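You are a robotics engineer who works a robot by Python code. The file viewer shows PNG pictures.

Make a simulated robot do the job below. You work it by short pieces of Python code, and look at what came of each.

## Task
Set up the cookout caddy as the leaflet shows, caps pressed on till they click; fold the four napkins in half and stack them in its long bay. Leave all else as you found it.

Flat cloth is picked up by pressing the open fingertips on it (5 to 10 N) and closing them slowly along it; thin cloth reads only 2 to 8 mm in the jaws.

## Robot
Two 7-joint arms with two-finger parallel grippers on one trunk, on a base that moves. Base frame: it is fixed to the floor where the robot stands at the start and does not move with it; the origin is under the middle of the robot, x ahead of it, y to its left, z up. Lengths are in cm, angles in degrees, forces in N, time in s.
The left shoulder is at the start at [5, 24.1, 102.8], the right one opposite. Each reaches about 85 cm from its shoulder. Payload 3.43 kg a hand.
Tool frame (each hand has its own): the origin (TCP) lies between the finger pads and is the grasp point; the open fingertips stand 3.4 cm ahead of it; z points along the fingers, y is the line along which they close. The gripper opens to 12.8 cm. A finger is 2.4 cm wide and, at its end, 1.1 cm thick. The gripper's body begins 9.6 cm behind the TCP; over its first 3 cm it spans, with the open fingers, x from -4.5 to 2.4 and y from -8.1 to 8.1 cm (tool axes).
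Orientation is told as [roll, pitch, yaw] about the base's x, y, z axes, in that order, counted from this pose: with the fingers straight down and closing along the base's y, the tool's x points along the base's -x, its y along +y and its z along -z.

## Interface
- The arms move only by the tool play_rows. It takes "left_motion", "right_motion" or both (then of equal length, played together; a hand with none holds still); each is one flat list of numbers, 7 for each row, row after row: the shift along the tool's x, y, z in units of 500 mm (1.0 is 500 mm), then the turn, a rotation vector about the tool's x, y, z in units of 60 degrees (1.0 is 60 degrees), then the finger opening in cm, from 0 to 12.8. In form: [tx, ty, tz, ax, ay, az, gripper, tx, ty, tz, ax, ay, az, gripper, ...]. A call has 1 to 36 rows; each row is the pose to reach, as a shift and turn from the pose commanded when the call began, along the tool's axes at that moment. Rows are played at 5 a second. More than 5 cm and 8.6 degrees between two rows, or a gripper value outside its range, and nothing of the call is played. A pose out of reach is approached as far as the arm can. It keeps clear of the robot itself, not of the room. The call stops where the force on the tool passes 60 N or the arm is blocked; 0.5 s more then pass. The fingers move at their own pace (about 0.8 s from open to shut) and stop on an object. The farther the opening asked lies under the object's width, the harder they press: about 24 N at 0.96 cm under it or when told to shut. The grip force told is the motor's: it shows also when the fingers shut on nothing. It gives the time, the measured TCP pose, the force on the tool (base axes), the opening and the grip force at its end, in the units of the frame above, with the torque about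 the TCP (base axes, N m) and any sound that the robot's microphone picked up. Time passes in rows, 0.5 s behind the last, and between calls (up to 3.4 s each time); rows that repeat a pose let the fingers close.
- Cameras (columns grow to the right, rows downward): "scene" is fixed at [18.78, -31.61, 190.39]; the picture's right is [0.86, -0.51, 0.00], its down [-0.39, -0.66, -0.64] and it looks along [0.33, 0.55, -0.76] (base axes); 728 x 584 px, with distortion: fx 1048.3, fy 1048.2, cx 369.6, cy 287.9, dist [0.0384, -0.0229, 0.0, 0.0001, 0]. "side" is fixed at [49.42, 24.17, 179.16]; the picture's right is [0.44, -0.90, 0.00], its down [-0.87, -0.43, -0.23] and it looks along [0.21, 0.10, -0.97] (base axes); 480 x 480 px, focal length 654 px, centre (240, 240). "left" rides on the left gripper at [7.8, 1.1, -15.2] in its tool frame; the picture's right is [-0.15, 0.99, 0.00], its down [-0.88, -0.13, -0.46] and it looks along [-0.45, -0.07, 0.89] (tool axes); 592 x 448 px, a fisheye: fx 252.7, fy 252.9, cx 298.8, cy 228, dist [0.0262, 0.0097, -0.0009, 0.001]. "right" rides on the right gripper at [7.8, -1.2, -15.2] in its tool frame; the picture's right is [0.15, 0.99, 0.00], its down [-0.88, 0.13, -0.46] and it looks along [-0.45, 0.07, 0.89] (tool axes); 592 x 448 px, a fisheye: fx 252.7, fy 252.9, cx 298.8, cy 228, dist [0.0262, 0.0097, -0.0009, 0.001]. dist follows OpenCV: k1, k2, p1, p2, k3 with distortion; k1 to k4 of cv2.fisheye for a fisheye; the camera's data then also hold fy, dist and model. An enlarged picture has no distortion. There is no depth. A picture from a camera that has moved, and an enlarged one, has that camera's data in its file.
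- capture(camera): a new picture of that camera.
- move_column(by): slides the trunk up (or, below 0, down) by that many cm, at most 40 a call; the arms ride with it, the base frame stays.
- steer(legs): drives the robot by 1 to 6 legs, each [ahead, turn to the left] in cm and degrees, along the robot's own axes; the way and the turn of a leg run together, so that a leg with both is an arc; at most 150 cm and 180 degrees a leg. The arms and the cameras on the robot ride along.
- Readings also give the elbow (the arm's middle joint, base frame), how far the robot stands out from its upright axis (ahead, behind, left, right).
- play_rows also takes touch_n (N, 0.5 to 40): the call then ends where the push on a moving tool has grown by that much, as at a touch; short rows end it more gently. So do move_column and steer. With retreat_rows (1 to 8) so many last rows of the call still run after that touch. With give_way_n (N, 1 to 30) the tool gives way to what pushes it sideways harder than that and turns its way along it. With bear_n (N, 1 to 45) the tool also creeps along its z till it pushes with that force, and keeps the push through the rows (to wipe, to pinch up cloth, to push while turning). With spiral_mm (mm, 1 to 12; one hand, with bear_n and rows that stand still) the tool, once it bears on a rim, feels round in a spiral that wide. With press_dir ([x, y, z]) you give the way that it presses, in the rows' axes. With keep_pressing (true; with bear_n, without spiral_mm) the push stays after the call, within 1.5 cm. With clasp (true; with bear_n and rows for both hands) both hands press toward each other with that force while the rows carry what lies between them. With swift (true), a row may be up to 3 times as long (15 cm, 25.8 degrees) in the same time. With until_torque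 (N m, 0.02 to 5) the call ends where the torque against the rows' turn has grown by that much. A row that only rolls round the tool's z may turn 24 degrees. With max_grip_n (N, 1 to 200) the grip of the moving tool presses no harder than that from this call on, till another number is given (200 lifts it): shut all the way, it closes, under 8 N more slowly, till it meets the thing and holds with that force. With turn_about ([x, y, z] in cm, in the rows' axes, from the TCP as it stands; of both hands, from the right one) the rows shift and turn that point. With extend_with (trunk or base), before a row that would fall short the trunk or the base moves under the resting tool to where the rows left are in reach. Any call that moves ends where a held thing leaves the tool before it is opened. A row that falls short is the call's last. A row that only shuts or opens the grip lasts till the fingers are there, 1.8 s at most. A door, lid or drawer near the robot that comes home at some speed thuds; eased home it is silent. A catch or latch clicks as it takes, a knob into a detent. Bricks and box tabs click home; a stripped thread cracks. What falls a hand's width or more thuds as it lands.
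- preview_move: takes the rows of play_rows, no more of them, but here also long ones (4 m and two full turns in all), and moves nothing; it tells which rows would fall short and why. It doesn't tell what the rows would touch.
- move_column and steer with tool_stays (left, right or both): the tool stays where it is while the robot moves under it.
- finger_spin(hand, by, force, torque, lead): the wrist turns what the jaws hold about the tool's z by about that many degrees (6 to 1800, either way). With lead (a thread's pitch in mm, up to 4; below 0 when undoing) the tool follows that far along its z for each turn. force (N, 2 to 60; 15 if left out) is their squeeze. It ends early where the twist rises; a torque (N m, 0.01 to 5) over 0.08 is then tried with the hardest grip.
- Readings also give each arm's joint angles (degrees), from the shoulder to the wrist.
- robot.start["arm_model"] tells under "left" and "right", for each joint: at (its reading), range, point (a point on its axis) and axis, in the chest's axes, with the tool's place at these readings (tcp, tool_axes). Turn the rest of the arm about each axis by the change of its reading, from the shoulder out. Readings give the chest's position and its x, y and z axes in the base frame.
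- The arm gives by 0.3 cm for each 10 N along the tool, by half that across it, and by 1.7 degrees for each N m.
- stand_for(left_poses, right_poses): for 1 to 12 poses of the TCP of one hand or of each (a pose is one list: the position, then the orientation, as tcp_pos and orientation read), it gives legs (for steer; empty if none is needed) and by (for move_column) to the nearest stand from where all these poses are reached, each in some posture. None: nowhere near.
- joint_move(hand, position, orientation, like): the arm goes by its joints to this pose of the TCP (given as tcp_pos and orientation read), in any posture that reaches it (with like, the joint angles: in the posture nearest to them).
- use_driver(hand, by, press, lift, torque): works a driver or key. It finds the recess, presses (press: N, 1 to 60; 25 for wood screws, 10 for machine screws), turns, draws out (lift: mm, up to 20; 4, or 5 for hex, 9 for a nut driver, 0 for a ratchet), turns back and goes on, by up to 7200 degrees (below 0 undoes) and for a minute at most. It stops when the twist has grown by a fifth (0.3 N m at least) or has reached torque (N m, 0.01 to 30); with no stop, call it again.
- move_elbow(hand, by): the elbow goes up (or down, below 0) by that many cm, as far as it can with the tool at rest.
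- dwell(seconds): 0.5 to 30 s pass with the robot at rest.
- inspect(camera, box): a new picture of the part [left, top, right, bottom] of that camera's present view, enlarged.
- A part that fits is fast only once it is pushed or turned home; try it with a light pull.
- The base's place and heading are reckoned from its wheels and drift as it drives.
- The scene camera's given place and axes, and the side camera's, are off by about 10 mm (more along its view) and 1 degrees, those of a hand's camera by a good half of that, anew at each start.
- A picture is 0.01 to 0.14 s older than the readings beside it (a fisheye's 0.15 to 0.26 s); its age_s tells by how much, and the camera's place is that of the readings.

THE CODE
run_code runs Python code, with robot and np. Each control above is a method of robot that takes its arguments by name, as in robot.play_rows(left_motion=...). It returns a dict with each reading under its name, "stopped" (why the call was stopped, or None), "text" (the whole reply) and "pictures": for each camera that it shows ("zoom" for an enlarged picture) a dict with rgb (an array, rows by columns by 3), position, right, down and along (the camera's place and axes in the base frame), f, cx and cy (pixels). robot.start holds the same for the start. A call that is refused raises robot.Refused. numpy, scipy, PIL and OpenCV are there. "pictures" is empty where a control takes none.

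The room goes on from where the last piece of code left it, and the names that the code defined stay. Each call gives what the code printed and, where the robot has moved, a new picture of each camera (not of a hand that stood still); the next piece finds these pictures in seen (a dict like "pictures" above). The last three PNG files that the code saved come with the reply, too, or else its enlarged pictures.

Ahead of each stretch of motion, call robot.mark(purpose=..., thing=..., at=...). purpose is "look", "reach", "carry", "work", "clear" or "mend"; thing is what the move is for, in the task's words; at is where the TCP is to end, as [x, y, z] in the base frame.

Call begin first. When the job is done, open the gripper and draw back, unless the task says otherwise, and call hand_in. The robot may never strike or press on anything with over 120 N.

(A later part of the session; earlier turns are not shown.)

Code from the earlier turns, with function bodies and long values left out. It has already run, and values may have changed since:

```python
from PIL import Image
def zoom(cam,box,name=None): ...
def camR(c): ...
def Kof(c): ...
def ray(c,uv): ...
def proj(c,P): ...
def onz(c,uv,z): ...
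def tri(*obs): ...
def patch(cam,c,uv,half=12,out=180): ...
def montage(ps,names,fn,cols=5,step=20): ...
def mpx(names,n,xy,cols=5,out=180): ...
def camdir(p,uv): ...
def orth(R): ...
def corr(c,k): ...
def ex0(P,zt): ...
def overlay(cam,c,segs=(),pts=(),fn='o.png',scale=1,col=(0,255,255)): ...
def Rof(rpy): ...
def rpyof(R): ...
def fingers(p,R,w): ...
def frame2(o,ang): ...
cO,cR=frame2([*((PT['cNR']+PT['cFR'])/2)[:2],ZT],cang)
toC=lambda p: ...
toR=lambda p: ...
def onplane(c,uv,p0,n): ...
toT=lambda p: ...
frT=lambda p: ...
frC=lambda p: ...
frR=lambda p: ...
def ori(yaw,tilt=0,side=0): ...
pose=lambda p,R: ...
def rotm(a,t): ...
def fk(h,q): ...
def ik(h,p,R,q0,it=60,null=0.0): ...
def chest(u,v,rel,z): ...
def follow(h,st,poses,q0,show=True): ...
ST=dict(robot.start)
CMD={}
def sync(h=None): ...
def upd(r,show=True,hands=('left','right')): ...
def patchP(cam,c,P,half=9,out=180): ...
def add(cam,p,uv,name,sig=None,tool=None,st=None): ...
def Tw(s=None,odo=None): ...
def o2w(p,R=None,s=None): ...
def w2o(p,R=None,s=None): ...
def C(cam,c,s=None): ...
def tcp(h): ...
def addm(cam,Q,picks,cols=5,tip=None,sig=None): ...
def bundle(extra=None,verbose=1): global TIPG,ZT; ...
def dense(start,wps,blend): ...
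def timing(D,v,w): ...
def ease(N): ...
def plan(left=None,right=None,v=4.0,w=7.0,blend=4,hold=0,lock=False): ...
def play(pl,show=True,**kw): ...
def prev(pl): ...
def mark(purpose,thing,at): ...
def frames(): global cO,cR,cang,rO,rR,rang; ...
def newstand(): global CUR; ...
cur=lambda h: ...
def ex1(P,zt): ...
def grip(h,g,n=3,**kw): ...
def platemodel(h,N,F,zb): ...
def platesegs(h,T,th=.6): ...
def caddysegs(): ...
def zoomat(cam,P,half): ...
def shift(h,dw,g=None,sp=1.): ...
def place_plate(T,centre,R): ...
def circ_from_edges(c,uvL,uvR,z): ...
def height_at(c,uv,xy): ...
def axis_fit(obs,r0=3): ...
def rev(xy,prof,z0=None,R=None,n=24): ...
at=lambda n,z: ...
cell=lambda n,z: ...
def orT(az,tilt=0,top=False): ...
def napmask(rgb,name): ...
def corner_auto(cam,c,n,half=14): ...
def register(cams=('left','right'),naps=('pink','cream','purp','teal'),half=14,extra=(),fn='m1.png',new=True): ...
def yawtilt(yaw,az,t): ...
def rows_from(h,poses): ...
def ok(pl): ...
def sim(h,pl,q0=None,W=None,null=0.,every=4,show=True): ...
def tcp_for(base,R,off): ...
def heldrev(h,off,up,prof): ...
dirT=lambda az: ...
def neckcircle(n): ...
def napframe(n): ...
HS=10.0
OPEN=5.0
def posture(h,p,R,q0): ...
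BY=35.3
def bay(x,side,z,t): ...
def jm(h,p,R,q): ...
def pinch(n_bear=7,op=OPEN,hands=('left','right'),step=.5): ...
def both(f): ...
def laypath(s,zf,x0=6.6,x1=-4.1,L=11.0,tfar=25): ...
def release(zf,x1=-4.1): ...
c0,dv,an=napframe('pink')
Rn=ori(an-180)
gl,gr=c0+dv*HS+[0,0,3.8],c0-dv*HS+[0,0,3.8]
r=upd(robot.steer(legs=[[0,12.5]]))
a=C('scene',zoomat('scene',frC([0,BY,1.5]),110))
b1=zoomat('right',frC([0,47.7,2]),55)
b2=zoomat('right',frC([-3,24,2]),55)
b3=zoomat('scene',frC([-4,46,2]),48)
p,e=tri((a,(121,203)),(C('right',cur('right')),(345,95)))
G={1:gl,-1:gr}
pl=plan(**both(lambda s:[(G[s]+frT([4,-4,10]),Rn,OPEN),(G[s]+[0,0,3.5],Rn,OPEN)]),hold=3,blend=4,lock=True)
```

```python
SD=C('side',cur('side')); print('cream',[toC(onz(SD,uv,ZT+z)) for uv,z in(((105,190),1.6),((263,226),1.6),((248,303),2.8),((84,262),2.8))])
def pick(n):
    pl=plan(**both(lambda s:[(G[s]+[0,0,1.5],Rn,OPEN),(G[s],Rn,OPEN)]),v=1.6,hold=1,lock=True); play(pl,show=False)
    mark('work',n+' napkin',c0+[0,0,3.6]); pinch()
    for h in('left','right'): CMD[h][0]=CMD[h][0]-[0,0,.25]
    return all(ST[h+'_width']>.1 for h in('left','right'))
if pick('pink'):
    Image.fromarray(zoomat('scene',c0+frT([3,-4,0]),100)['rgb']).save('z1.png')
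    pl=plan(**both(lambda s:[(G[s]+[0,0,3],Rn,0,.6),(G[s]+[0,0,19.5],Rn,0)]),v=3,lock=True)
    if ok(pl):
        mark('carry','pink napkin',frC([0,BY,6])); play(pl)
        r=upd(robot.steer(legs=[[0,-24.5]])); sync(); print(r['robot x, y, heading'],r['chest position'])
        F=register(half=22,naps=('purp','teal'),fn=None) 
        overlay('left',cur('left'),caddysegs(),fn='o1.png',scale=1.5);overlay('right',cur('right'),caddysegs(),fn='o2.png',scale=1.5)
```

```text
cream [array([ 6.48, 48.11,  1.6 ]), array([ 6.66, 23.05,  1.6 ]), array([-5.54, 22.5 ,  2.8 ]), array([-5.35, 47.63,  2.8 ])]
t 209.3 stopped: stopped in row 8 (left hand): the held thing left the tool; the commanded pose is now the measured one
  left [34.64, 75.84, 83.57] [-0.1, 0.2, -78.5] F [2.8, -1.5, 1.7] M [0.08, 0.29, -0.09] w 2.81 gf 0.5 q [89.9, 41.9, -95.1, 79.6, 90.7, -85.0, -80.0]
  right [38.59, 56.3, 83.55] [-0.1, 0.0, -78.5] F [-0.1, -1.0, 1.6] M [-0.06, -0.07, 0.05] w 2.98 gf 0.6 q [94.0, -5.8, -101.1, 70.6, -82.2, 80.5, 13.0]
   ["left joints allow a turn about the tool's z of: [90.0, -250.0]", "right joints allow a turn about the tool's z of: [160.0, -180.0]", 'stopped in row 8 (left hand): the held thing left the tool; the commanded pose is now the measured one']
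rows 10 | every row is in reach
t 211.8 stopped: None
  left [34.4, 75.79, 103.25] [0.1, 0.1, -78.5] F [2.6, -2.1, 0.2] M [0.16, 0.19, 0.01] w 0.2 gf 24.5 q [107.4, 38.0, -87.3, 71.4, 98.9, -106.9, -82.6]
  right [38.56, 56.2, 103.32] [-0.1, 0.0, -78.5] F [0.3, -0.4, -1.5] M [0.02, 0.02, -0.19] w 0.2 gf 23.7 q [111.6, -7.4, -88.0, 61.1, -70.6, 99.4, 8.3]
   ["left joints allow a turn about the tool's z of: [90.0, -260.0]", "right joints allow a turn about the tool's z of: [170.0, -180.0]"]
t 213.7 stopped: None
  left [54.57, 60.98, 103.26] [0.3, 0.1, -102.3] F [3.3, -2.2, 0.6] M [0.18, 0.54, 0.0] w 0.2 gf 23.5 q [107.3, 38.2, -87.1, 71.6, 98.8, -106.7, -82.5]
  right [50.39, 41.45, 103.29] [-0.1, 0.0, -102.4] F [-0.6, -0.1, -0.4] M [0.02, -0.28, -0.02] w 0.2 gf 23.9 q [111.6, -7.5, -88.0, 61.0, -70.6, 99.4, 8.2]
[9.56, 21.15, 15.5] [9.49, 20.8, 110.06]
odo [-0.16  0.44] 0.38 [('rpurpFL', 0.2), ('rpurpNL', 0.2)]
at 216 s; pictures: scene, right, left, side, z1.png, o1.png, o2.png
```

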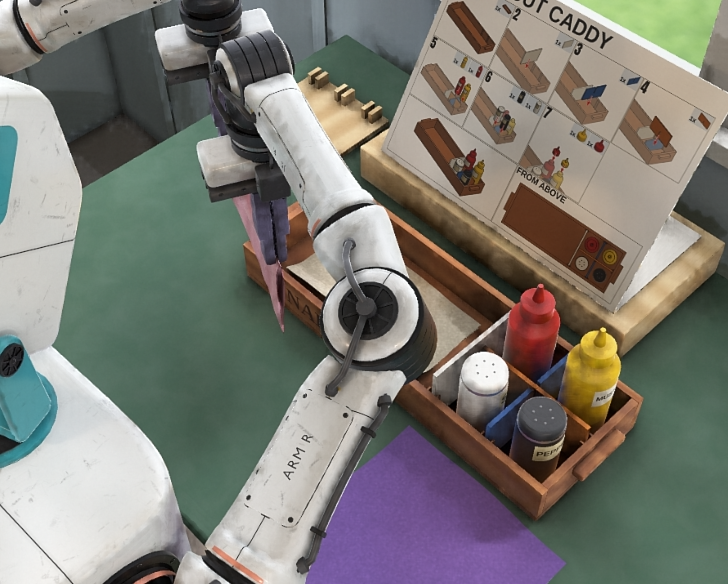

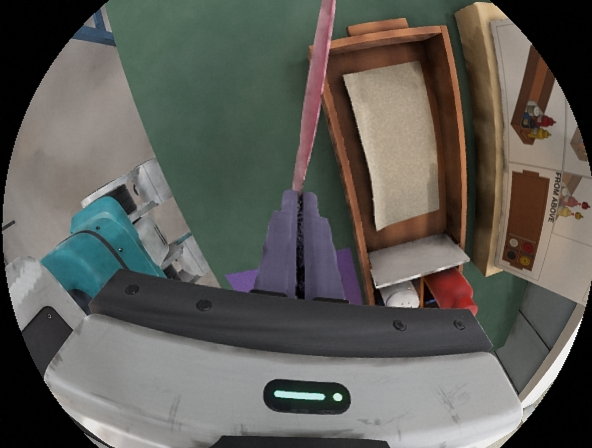

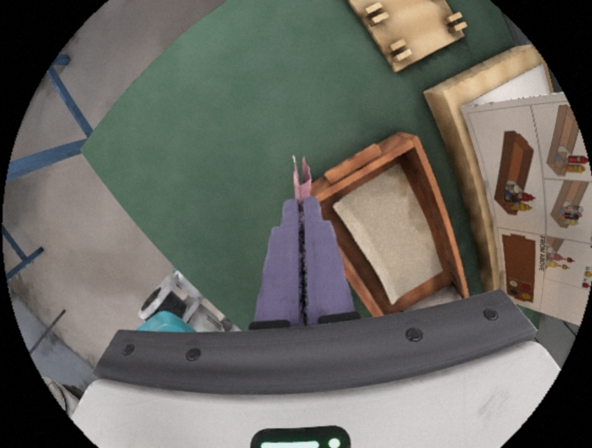

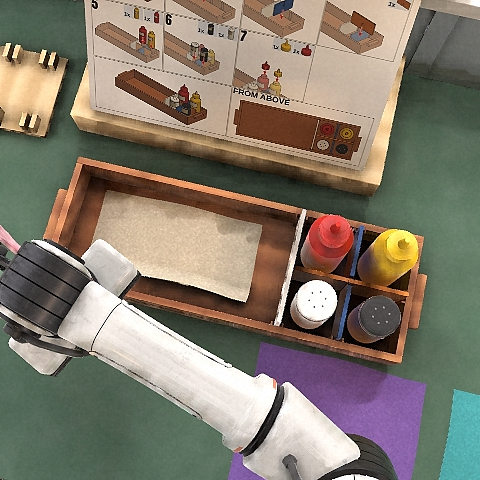

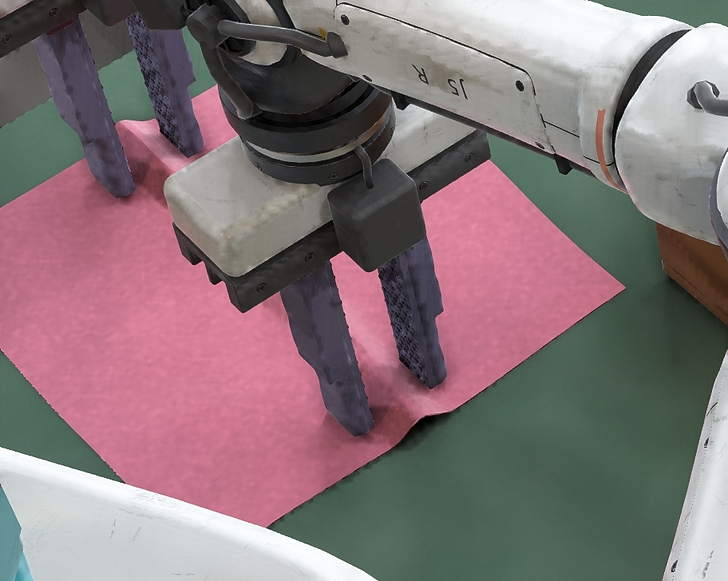

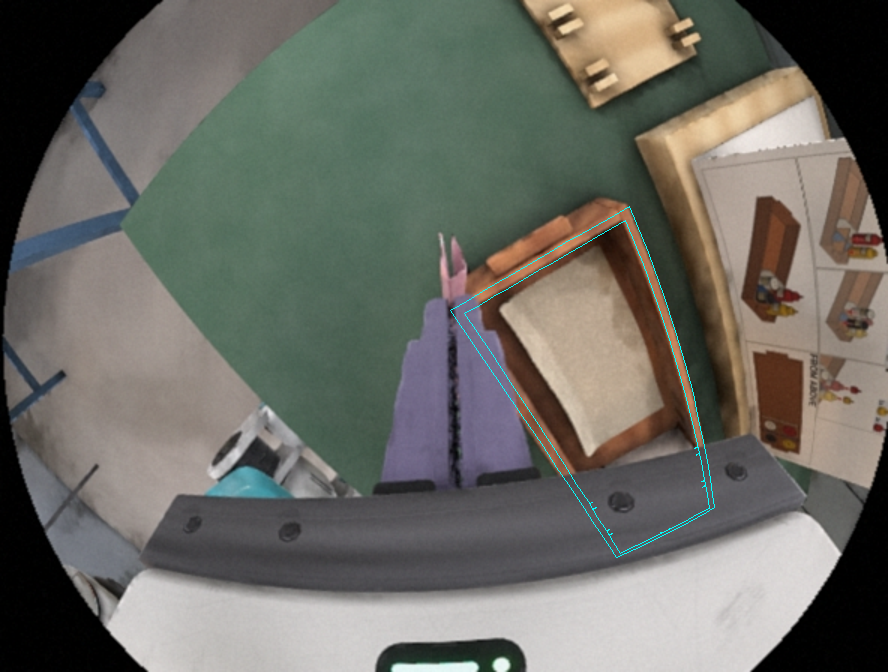

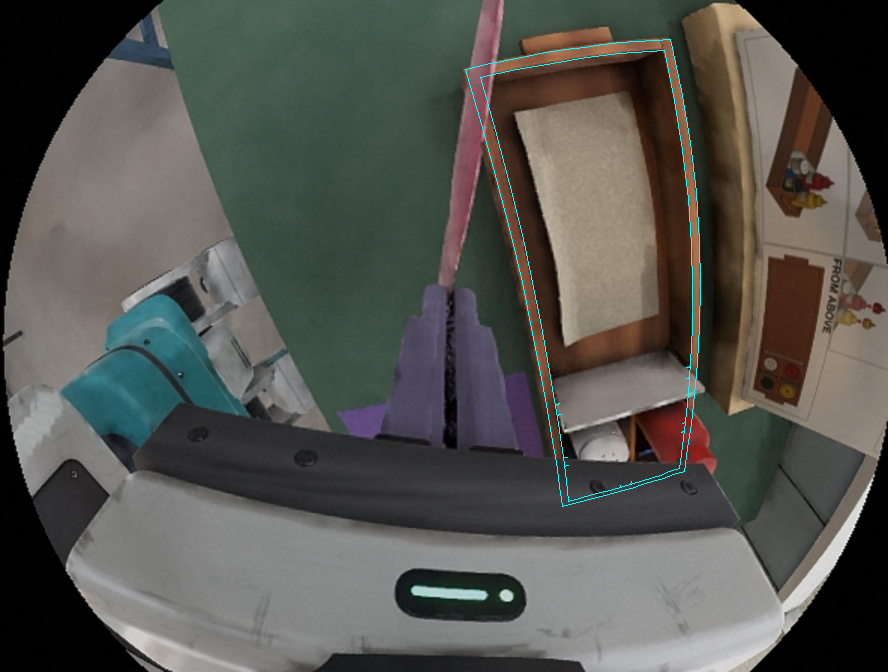

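```python
p,R=tcp('left'); e1=zoomat('left',p+R[:,2]*6+R[:,0]*2.5,45); Image.fromarray(e1['rgb']).save('z1.png')
p,R=tcp('right'); e2=zoomat('scene',p+R[:,2]*9,62); Image.fromarray(e2['rgb']).save('z2.png')
e3=zoomat('right',p+R[:,2]*4+R[:,0]*2.5,50); Image.fromarray(e3['rgb']).save('z3.png')
```

```text
at 216 s; pictures: z1.png, z2.png, z3.png
```

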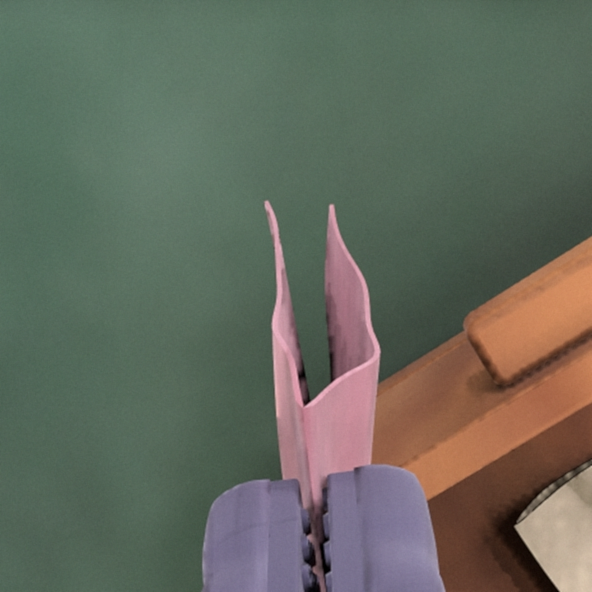

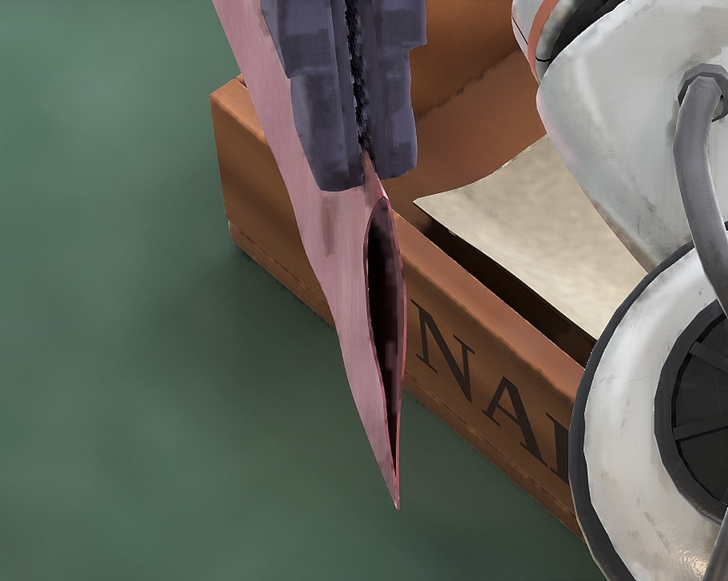

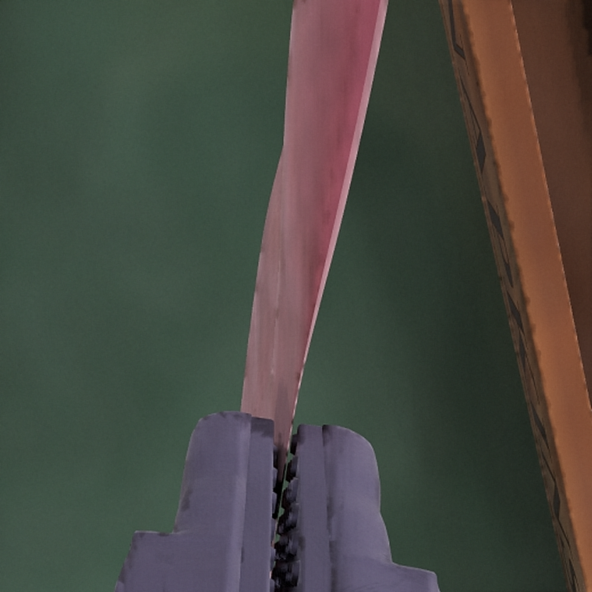

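```python
pl=plan(**both(lambda s:[(*bay(3.5,s,19.8,20),0)]),v=2.6,w=5,hold=3,lock=True)
def hangview():
    out={}
    out['scene']=zoomat('scene',frC([3,BY,12]),120); overlay('scene',out['scene'],fn='z1.png')
    for h,fn in(('left','z2.png'),('right','z3.png')):
        p,R=tcp(h); out[h]=zoomat(h,p+R[:,2]*3+[0,0,-5],100); overlay(h,out[h],caddysegs(),fn=fn); print(h,'tips',toC(p+R[:,2]*3.4))
    return out
if ok(pl):
    play(pl); print([toT(o2w(ST[h+'_elbow'])) for h in('left','right')]); HV=hangview()
```

```text
rows 14 | every row is in reach
t 218.4 stopped: None
  left [65.39, 52.3, 102.81] [20.2, -0.1, -78.0] F [2.3, -0.8, 0.1] M [-0.06, 0.5, -0.05] w 0.2 gf 23.7 q [105.8, 26.2, -87.9, 71.2, 87.1, -87.9, -48.0]
  right [69.61, 32.76, 102.79] [20.3, 0.0, -77.8] F [-0.6, -0.3, -0.7] M [-0.06, -0.14, -0.07] w 0.2 gf 24.3 q [109.7, 8.8, -94.3, 62.7, -89.1, 86.7, -33.2]
   ["left joints allow a turn about the tool's z of: [120.0, -220.0]", "right joints allow a turn about the tool's z of: [200.0, -130.0]"]
[array([ 43.82,  56.81, 117.8 ]), array([ 49.33,  -5.78, 120.3 ])]
left tips [ 3.51 45.26 19.79]
right tips [ 3.49 25.28 19.77]
at 219 s; pictures: scene, right, left, side, z1.png, z2.png, z3.png
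```

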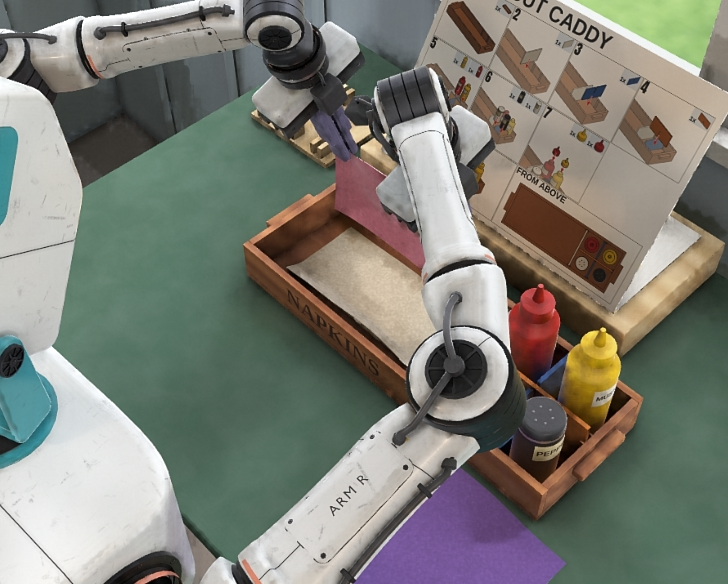

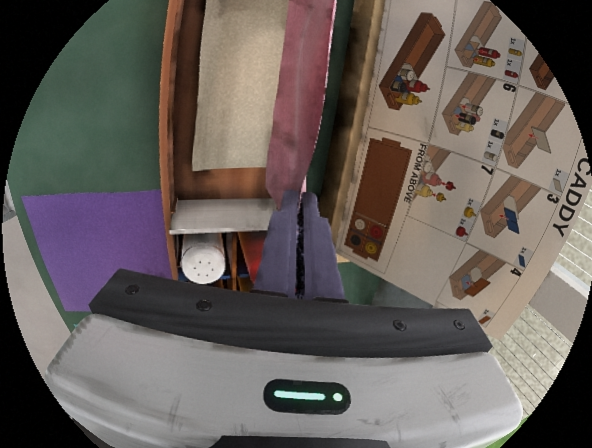

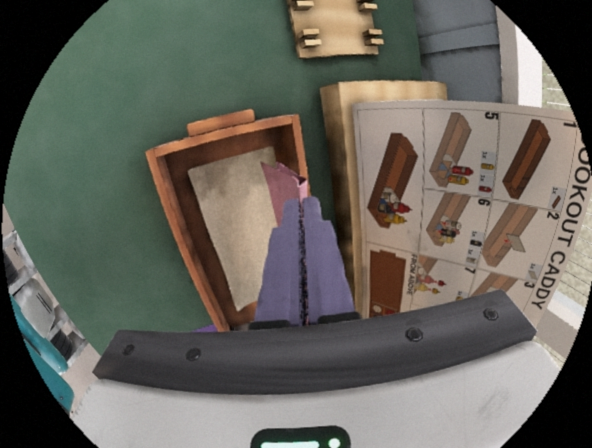

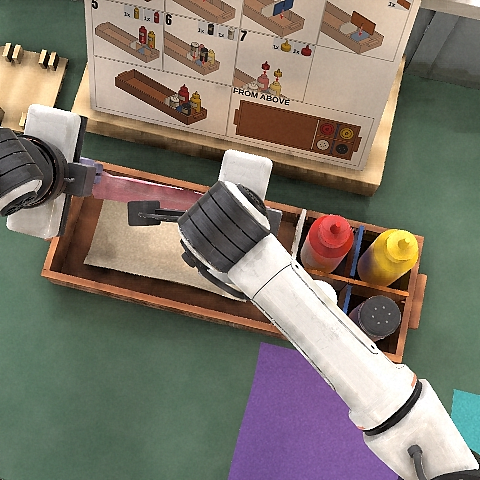

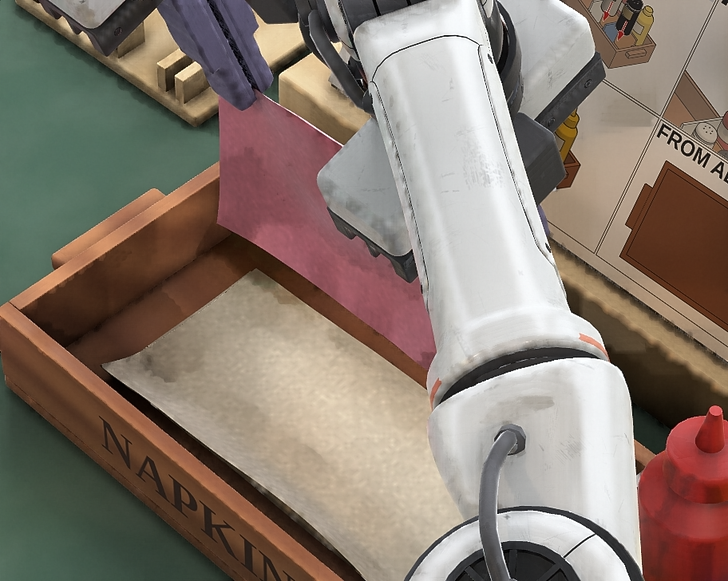

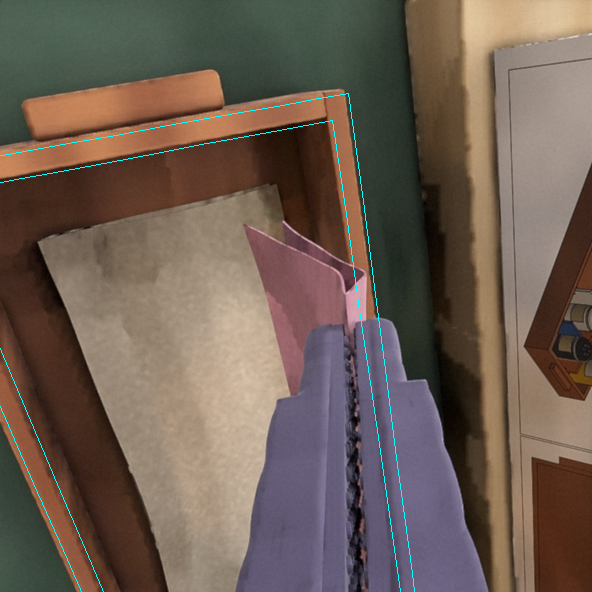

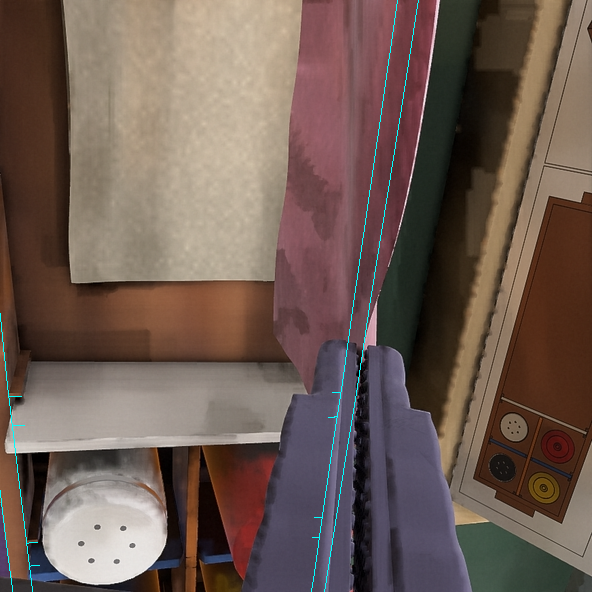

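```python
register(half=14,naps=('purp',),extra=[('left','cFL',HV['left'],(345,89)),('left','cFL',HV['left'],(345,89))],fn=None,new=False)
a,b=C('scene',HV['scene']),C('left',HV['left'])
pl_,e=tri((a,(218,222)),(b,(244,223))); print('near layer, left corner',toC(pl_),e)
print('far layer, left corner',toC(onplane(b,(284,221),pl_,cR[:,1])),'fold end',toC(onplane(b,(346,292),pl_,cR[:,1])))
print('right corner',toC(onz(C('right',HV['right']),(274,340),pl_[2])),'mid',toC(onz(C('right',HV['right']),(300,50),pl_[2])))
for h in('left','right'):
    p,R=tcp(h); print(h,toC(p+R[:,2]*3.4))
```

```text
odo [-0.09  0.52] 0.18 [('lpurpFL', 5.9), ('rpurpFL', 0.2), ('rpurpNR', 1.2), ('lcFL', 0.1), ('lcFL', 0.1)]
near layer, left corner [ 3.34 47.44  7.94] [0.08, 0.08]
far layer, left corner [ 4.74 47.44  9.25] fold end [ 3.41 47.44 20.37]
right corner [ 3.89 21.9   7.94] mid [ 3.95 34.33  7.94]
left [ 3.66 45.1  19.79]
right [ 3.57 25.12 19.77]
at 219 s; pictures: 722_zoom.png, 723_zoom.png, 724_zoom.png
```

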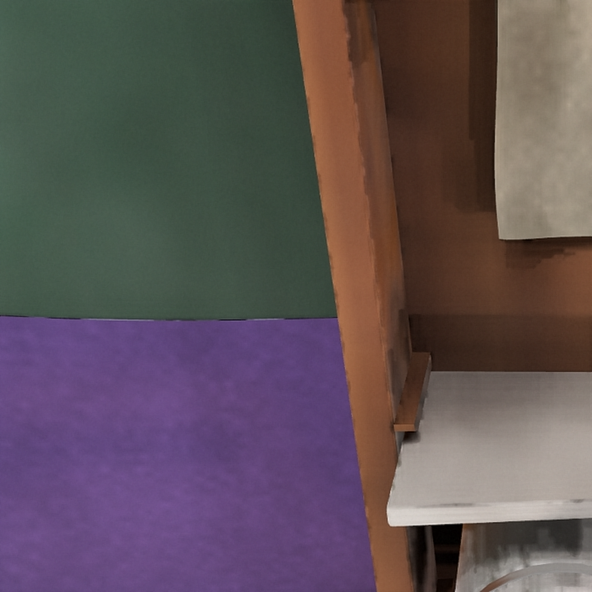

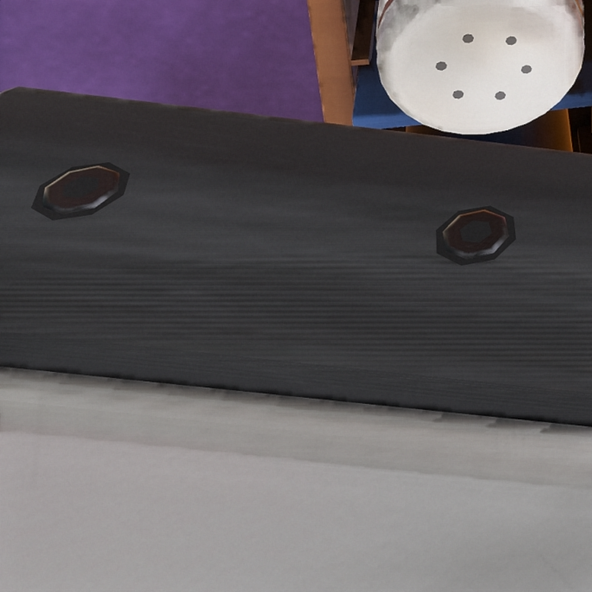

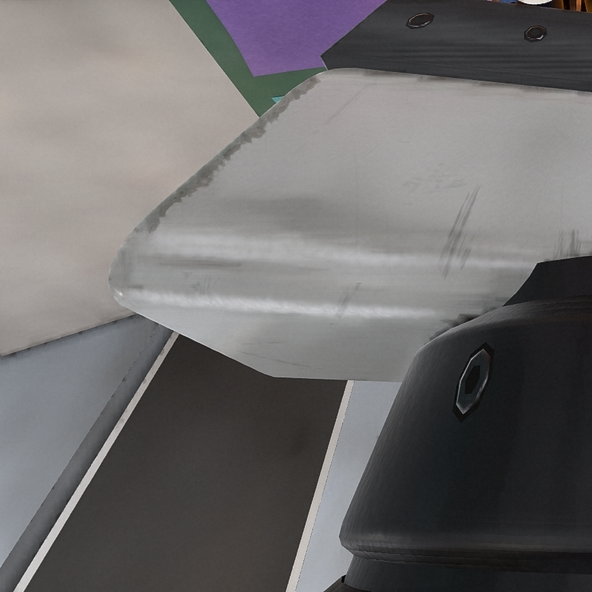

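```python
BY=35.55
def laypath(s,zf,x0=6.6,x1=-4.1,L=11.0,tfar=22,t1=11):
    xm=(x0+x1)/2-1.2
    return [(*bay(x0,s,zf+L+4.0,tfar),0),(*bay(x0,s,zf+L+.4,tfar),0,.8),(*bay(x0-1.3,s,zf+L-.5,tfar-1),0,.5),(*bay(x0-3.2,s,zf+L-2.0,tfar-3),0,.5),(*bay(xm,s,zf+L*.52,16),0,.5),(*bay(x1+1.6,s,zf+2.9,t1+2),0,.5),(*bay(x1,s,zf+.95,t1),0,.4)]
def lay(zf,**k):
    pl=plan(**both(lambda s:laypath(s,zf,**k)),v=2,blend=1.2,hold=3,lock=True)
    if not ok(pl): return
    r=play(pl)
    for h,fn in(('left','z2.png'),('right','z3.png')):
        p,R=tcp(h); print(h,'tips',toC(p+R[:,2]*3.4)); Image.fromarray(zoomat(h,frC([0,BY+(11 if h=='left' else -8),1.5]),100)['rgb']).save(fn)
    Image.fromarray(zoomat('side',frC([0,BY,1.5]),135)['rgb']).save('z1.png')
lay(1.67,x1=-4.7,L=11.8,t1=10)
```

```text
rows 26 | every row is in reach
t 224.3 stopped: None
  left [57.71, 51.07, 85.8] [10.2, 0.0, -77.6] F [0.5, -1.6, 1.6] M [0.05, 0.01, -0.02] w 0.2 gf 23.6 q [90.9, 34.8, -93.2, 90.0, 82.7, -81.1, -36.9]
  right [62.04, 31.51, 85.79] [10.4, 0.0, -77.4] F [0.8, 0.5, 0.2] M [0.08, 0.09, 0.04] w 0.2 gf 24.2 q [95.8, 14.0, -100.2, 81.1, -92.9, 78.6, -19.5]
   ["left joints allow a turn about the tool's z of: [130.0, -210.0]", "right joints allow a turn about the tool's z of: [190.0, -150.0]"]
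left tips [-4.67 45.57  2.62]
right tips [-4.66 25.54  2.61]
at 224 s; pictures: scene, right, left, side, z2.png, z3.png, z1.png
```

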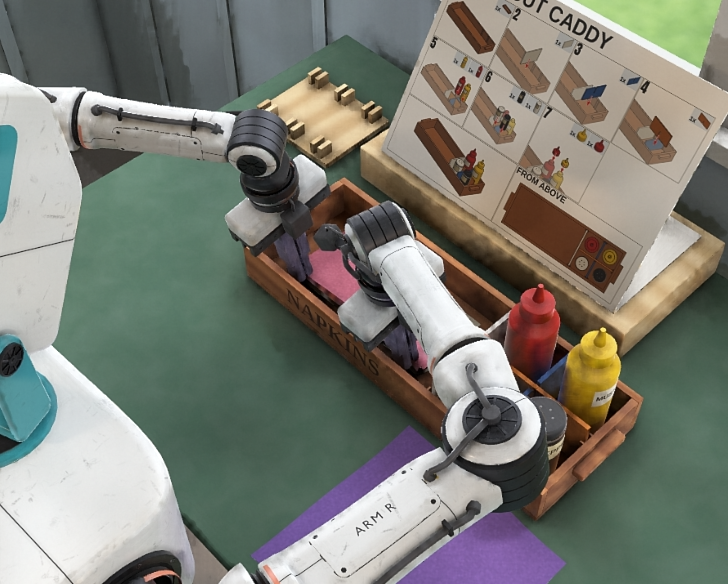

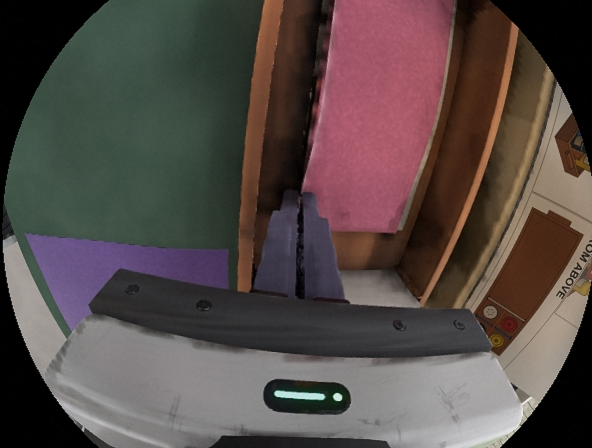

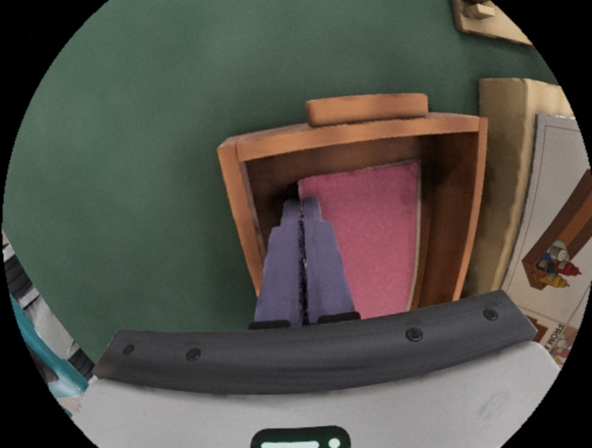

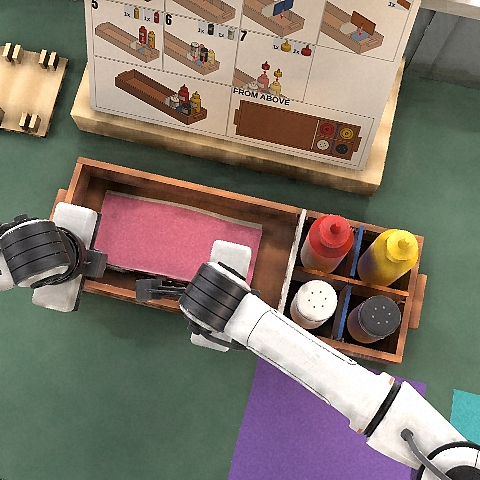

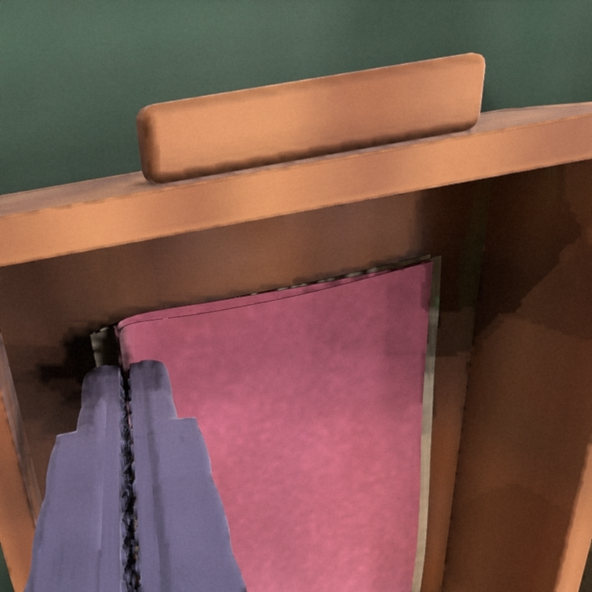

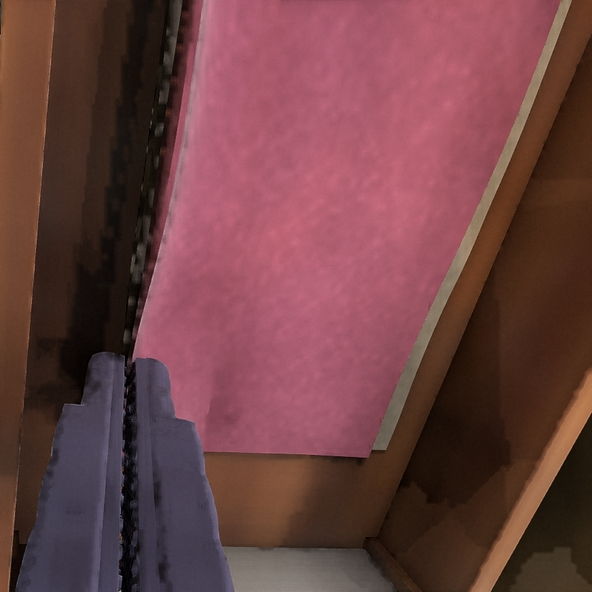

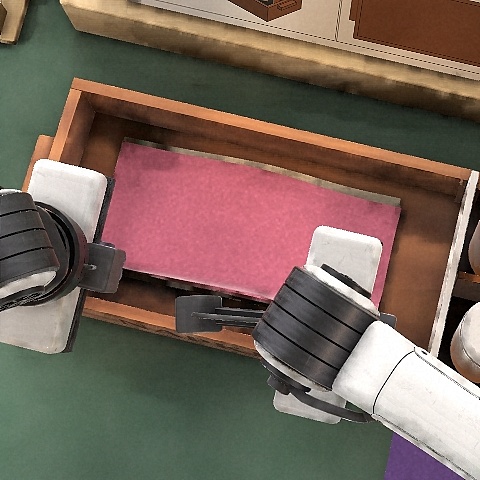

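```python
c0,dv,an=napframe('purp'); Rn=ori(an-180); gl,gr=c0+dv*HS+[0,0,3.8],c0-dv*HS+[0,0,3.8]; G={1:gl,-1:gr}
def outpath(s,zf,x1,t1=10): return [(*bay(x1-.1,s,zf+3.5,t1),1.6,.4),(*bay(x1-.2,s,9.5,7),1.8,.7),(*bay(x1-7,s,12,2),3.5)]
wp=both(lambda s:outpath(s,1.67,-4.7)+[(G[s]+frT([2,17,8]),Rn,OPEN),(G[s]+[0,0,3.5],Rn,OPEN)])
pl=plan(**wp,v=3.5,blend=2.5,hold=3,lock=True)
if ok(pl):
    mark('clear','pink napkin',frC([-4.7,BY,14])); grip(['left','right'],1.6,n=3,show=False)
    pl=plan(**wp,v=3.5,blend=2.5,hold=3,lock=True); mark('reach','purple napkin',c0+[0,0,3.8]); play(pl)
    print([toT(o2w(ST[h+'_elbow'])) for h in('left','right')]); register(half=14,naps=('purp','teal'),fn='m1.png',new=False); print([toT(tcp(h)[0]) for h in('left','right')],toT(gl),toT(gr))
    Image.fromarray(zoomat('side',frC([0,BY,1.5]),135)['rgb']).save('z1.png');Image.fromarray(zoomat('scene',frC([0,BY,1.5]),110)['rgb']).save('z2.png')
```

```text
rows 20 | every row is in reach
t 229.6 stopped: None
  left [46.66, 19.34, 87.18] [0.0, 0.2, -78.0] F [1.7, -1.4, -0.5] M [0.01, 0.2, -0.07] w 4.98 gf 0.1 q [94.8, -6.3, -93.3, 87.9, 94.9, -86.5, 0.6]
  right [50.77, -0.22, 87.17] [0.1, 0.0, -78.0] F [-0.3, 1.2, -1.1] M [-0.3, -0.1, 0.03] w 4.98 gf 0.0 q [100.7, 75.9, -100.3, 128.6, -88.0, 88.4, -34.3]
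   ["left joints allow a turn about the tool's z of: [170.0, -170.0]", "right joints allow a turn about the tool's z of: [200.0, -130.0]"]
[array([ 47.93,  39.71, 112.5 ]), array([ 31.21, -33.82, 111.5 ])]
odo [-0.11  0.65] 0.05 [('lpurpFL', 0.9), ('lpurpNL', 2.0), ('rpurpFR', 1.5), ('rpurpNR', 1.1), ('rtealFL', 1.3), ('rtealNL', 0.6)]
[array([49.7 ,  9.91, 87.18]), array([ 49.67, -10.08,  87.17])] [49.68  9.92 83.63] [ 49.74 -10.08  83.63]
at 230 s; pictures: scene, right, left, side, m1.png, z1.png, z2.png
```

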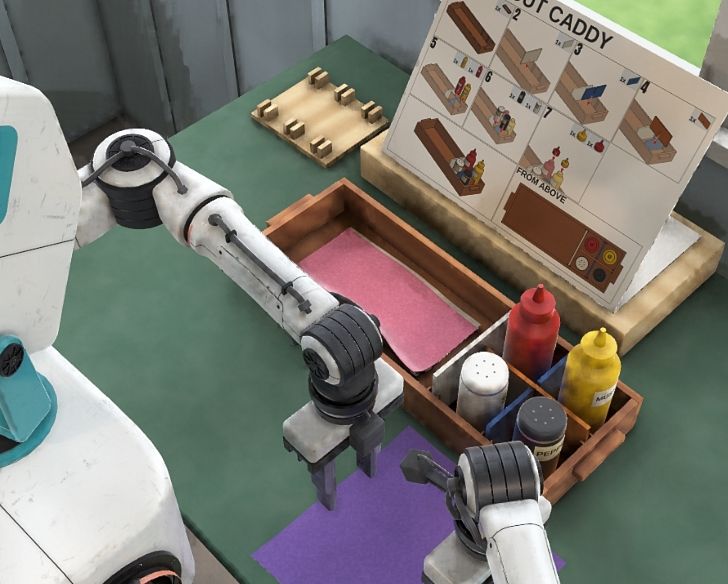

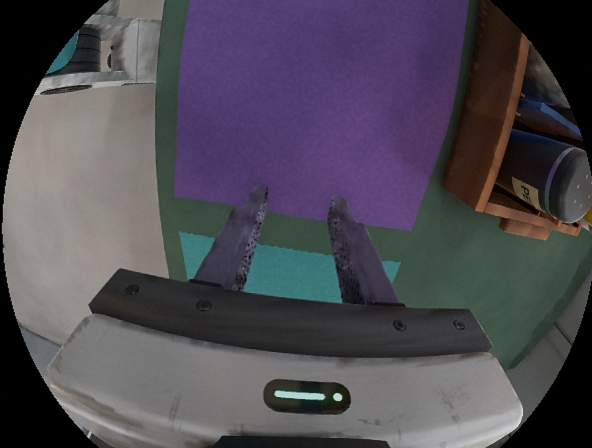

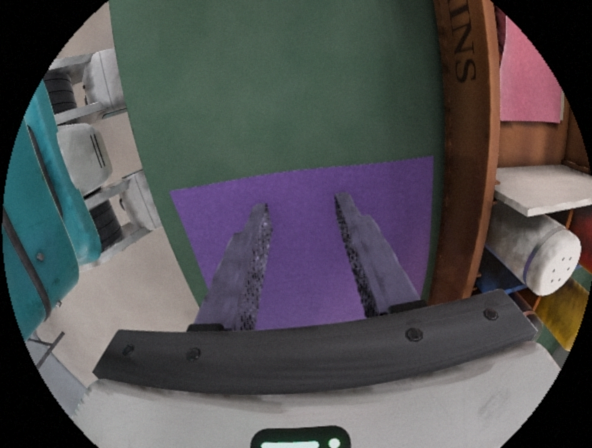

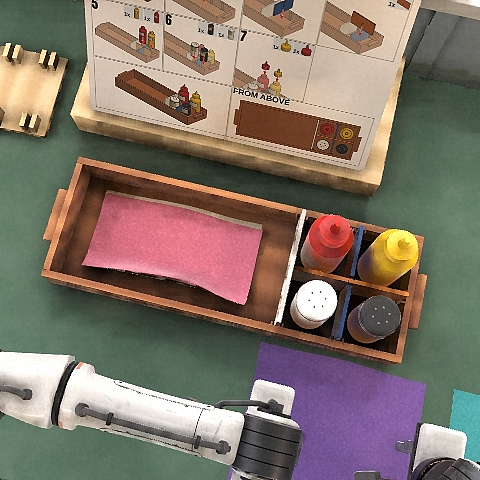

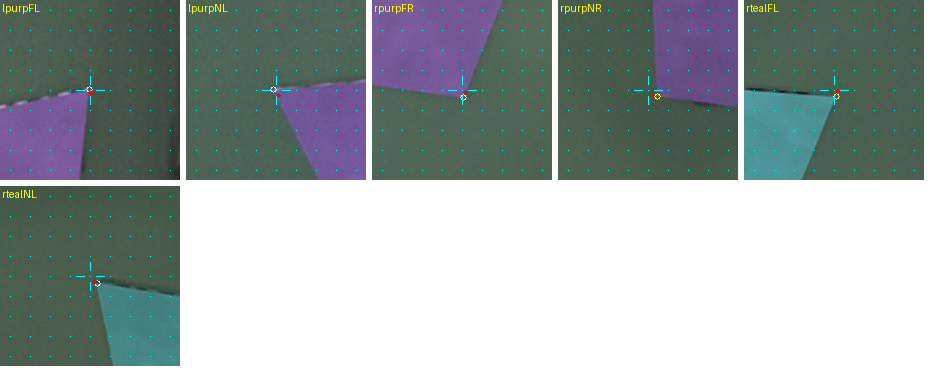

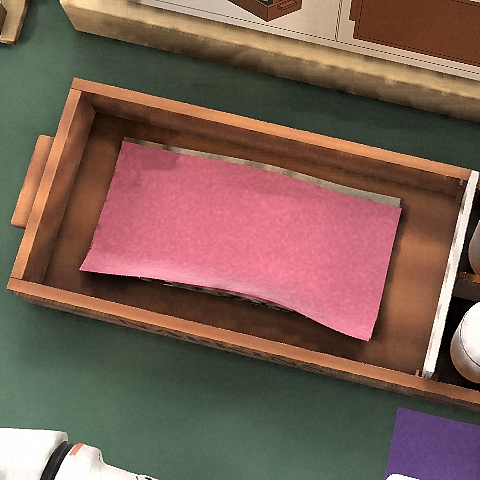

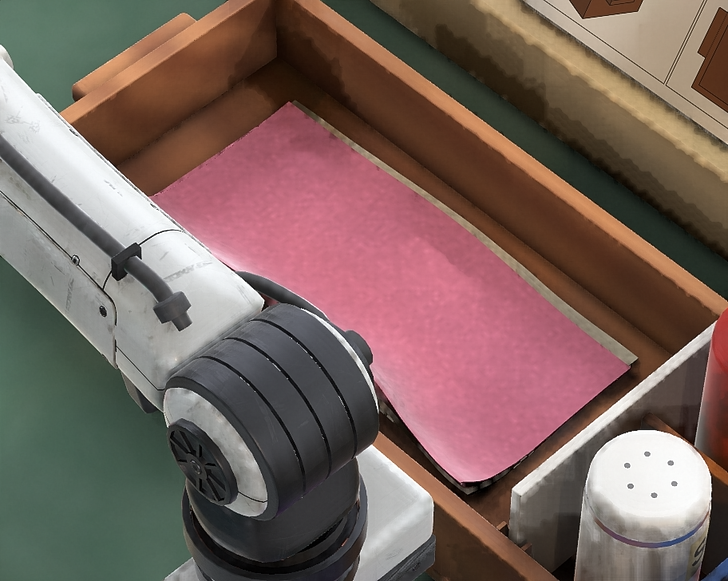

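```python
def pick(n):
    pl=plan(**both(lambda s:[(G[s]+[0,0,1.5],Rn,OPEN),(G[s],Rn,OPEN)]),v=1.6,hold=1,lock=True); play(pl,show=False)
    mark('work',n+' napkin',c0+[0,0,3.6]); r=pinch()
    for k in range(3):
        if not r['stopped'] or 'left the tool' not in r['stopped']: break
        op=min(ST['left_width'],ST['right_width']); gs=list(np.arange(op,.01,-.5))+[0,0,0]
        r=play({h:[(CMD[h][0],CMD[h][1],float(g)) for g in gs] for h in('left','right')},bear_n=7)
    if r['stopped']: return False
    for h in('left','right'): CMD[h][0]=CMD[h][0]-[0,0,.25]
    return all(.1<ST[h+'_width']<.8 for h in('left','right'))
good=pick('purple'); print(good)
v1=zoomat('scene',frC([-4,BY,2]),90); v2=zoomat('side',frC([-4,BY,2]),95)
Image.fromarray(v1['rgb']).save('z1.png');Image.fromarray(v2['rgb']).save('z2.png')
```

```text
t 236.3 stopped: None
  left [46.64, 19.31, 83.56] [-0.3, 0.0, -78.1] F [0.1, -0.3, 7.3] M [-0.13, 0.46, 0.06] w 0.2 gf 23.7 q [91.0, -6.5, -96.2, 87.3, 91.6, -83.7, 0.3]
  right [50.9, -0.16, 83.54] [0.3, -0.2, -78.1] F [0.5, 0.2, 5.8] M [-0.06, -0.14, -0.14] w 0.21 gf 23.6 q [95.4, 75.3, -102.3, 128.0, -93.6, 83.6, -33.8]
   ["left joints allow a turn about the tool's z of: [170.0, -170.0]", "right joints allow a turn about the tool's z of: [200.0, -130.0]"]
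True
at 236 s; pictures: scene, right, left, side, z1.png, z2.png
```

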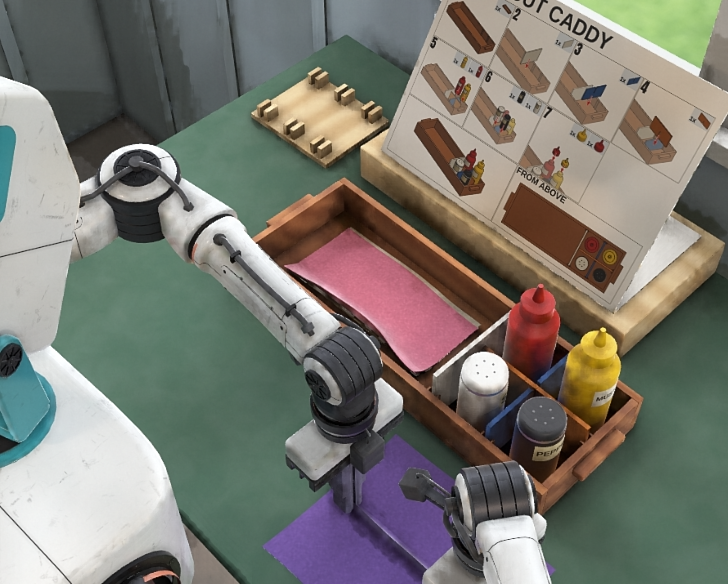

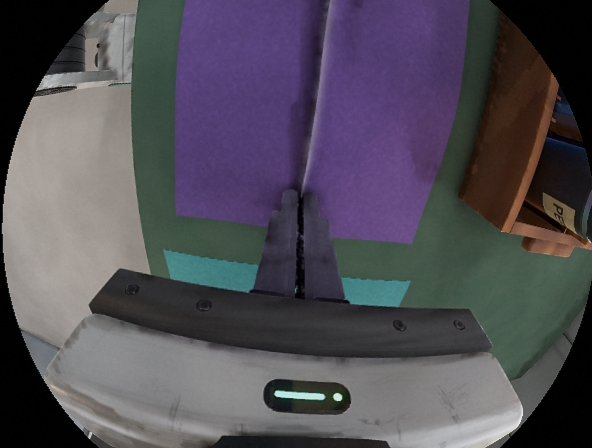

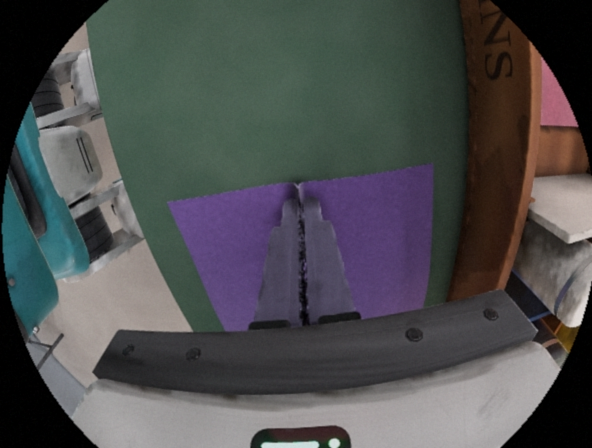

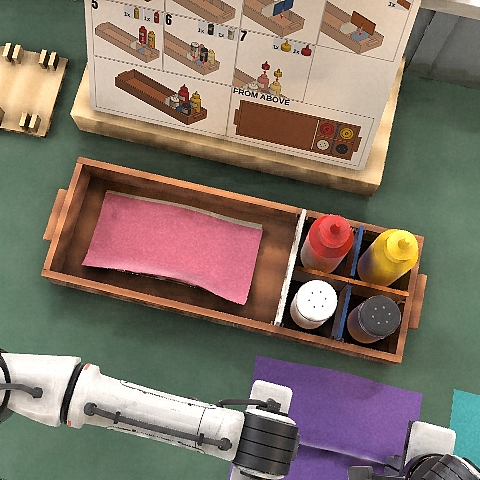

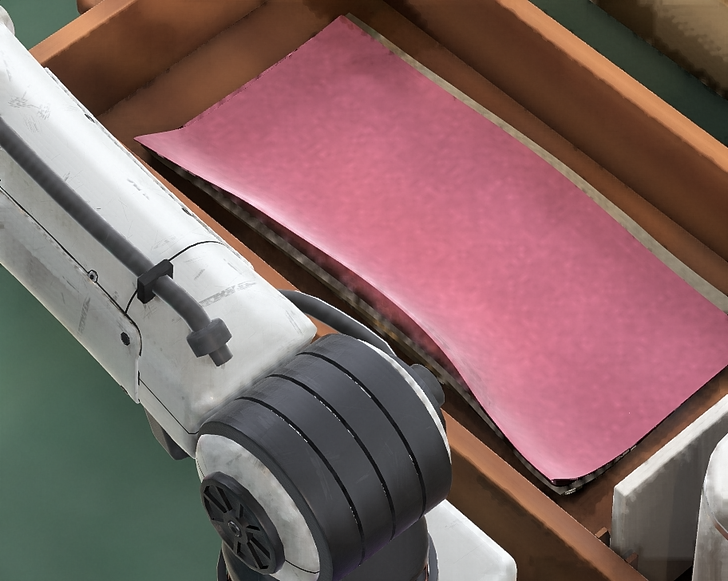

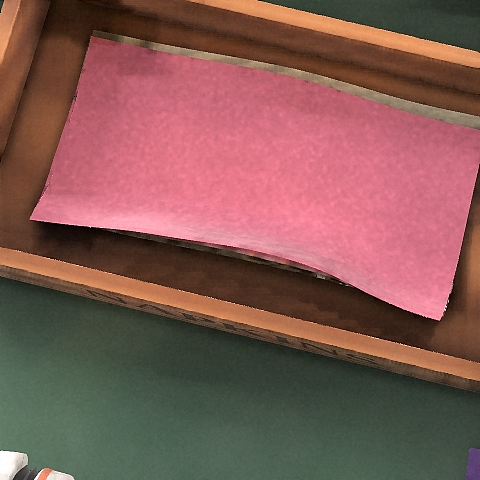

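```python
V1,V2=C('scene',v1),C('side',v2)
def curve3d(ca,A,cb,B,n=9):
    A=np.array(A,float);B=np.array(B,float)
    def rs(P,m):
        d=np.r_[0,np.cumsum(np.linalg.norm(np.diff(P,axis=0),axis=1))];t=np.linspace(0,d[-1],m);return np.c_[np.interp(t,d,P[:,0]),np.interp(t,d,P[:,1])]
    Bs=rs(B,300); out=[]
    for a in rs(A,n):
        o,d=ray(ca,a); e=[]
        for b in Bs:
            o2,d2=ray(cb,b); nn=np.cross(d,d2); e.append(abs(np.dot(o2-o,nn))/np.linalg.norm(nn))
        out.append(toC(tri((ca,a),(cb,Bs[int(np.argmin(e))]))[0]))
    return np.array(out)
print(curve3d(V1,[(135,138),(230,192),(330,256),(400,305),(450,360),(500,435),(553,480)],V2,[(30,220),(100,225),(200,240),(280,256),(330,274),(380,298),(441,321)]))
wp=both(lambda s:[(G[s]+[0,0,3],Rn,0,.6),(G[s]+[0,0,19.5],Rn,0),(G[s]+frT([3,27,19.5]),Rn,0),(*bay(3.5,s,19.5,20),0)])
pl=plan(**wp,v=3.2,blend=7,hold=3,lock=True)
if ok(pl):
    mark('carry','purple napkin',frC([0,BY,6])); r=play(pl); sync(); print([toT(o2w(ST[h+'_elbow'])) for h in('left','right')]); HV=hangview()
```

```text
[[-5.93 47.59  3.27]
 [-5.4  44.43  3.31]
 [-5.09 41.11  3.63]
 [-4.87 37.83  3.93]
 [-4.76 34.62  4.23]
 [-4.82 31.56  4.23]
 [-5.17 28.74  3.76]
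 [-5.55 26.2   2.85]
 [-6.07 22.88  3.74]]
rows 26 | every row is in reach
t 241.8 stopped: None
  left [64.91, 52.75, 102.55] [20.1, 0.1, -77.3] F [2.1, -3.3, 0.7] M [0.11, 0.22, 0.03] w 0.2 gf 24.6 q [104.7, 27.2, -86.8, 72.9, 85.8, -88.7, -47.0]
  right [69.34, 33.16, 102.41] [19.9, 0.3, -77.3] F [0.9, 2.5, -0.7] M [-0.21, 0.17, -0.11] w 0.21 gf 24.6 q [109.4, 8.5, -94.8, 62.9, -88.5, 86.0, -33.2]
   ["left joints allow a turn about the tool's z of: [120.0, -220.0]", "right joints allow a turn about the tool's z of: [200.0, -130.0]"]
[array([ 43.94,  57.39, 117.5 ]), array([ 49.4 ,  -5.71, 120.3 ])]
left tips [ 3.34 45.67 19.52]
right tips [ 3.38 25.59 19.38]
at 242 s; pictures: scene, right, left, side, z1.png, z2.png, z3.png
```

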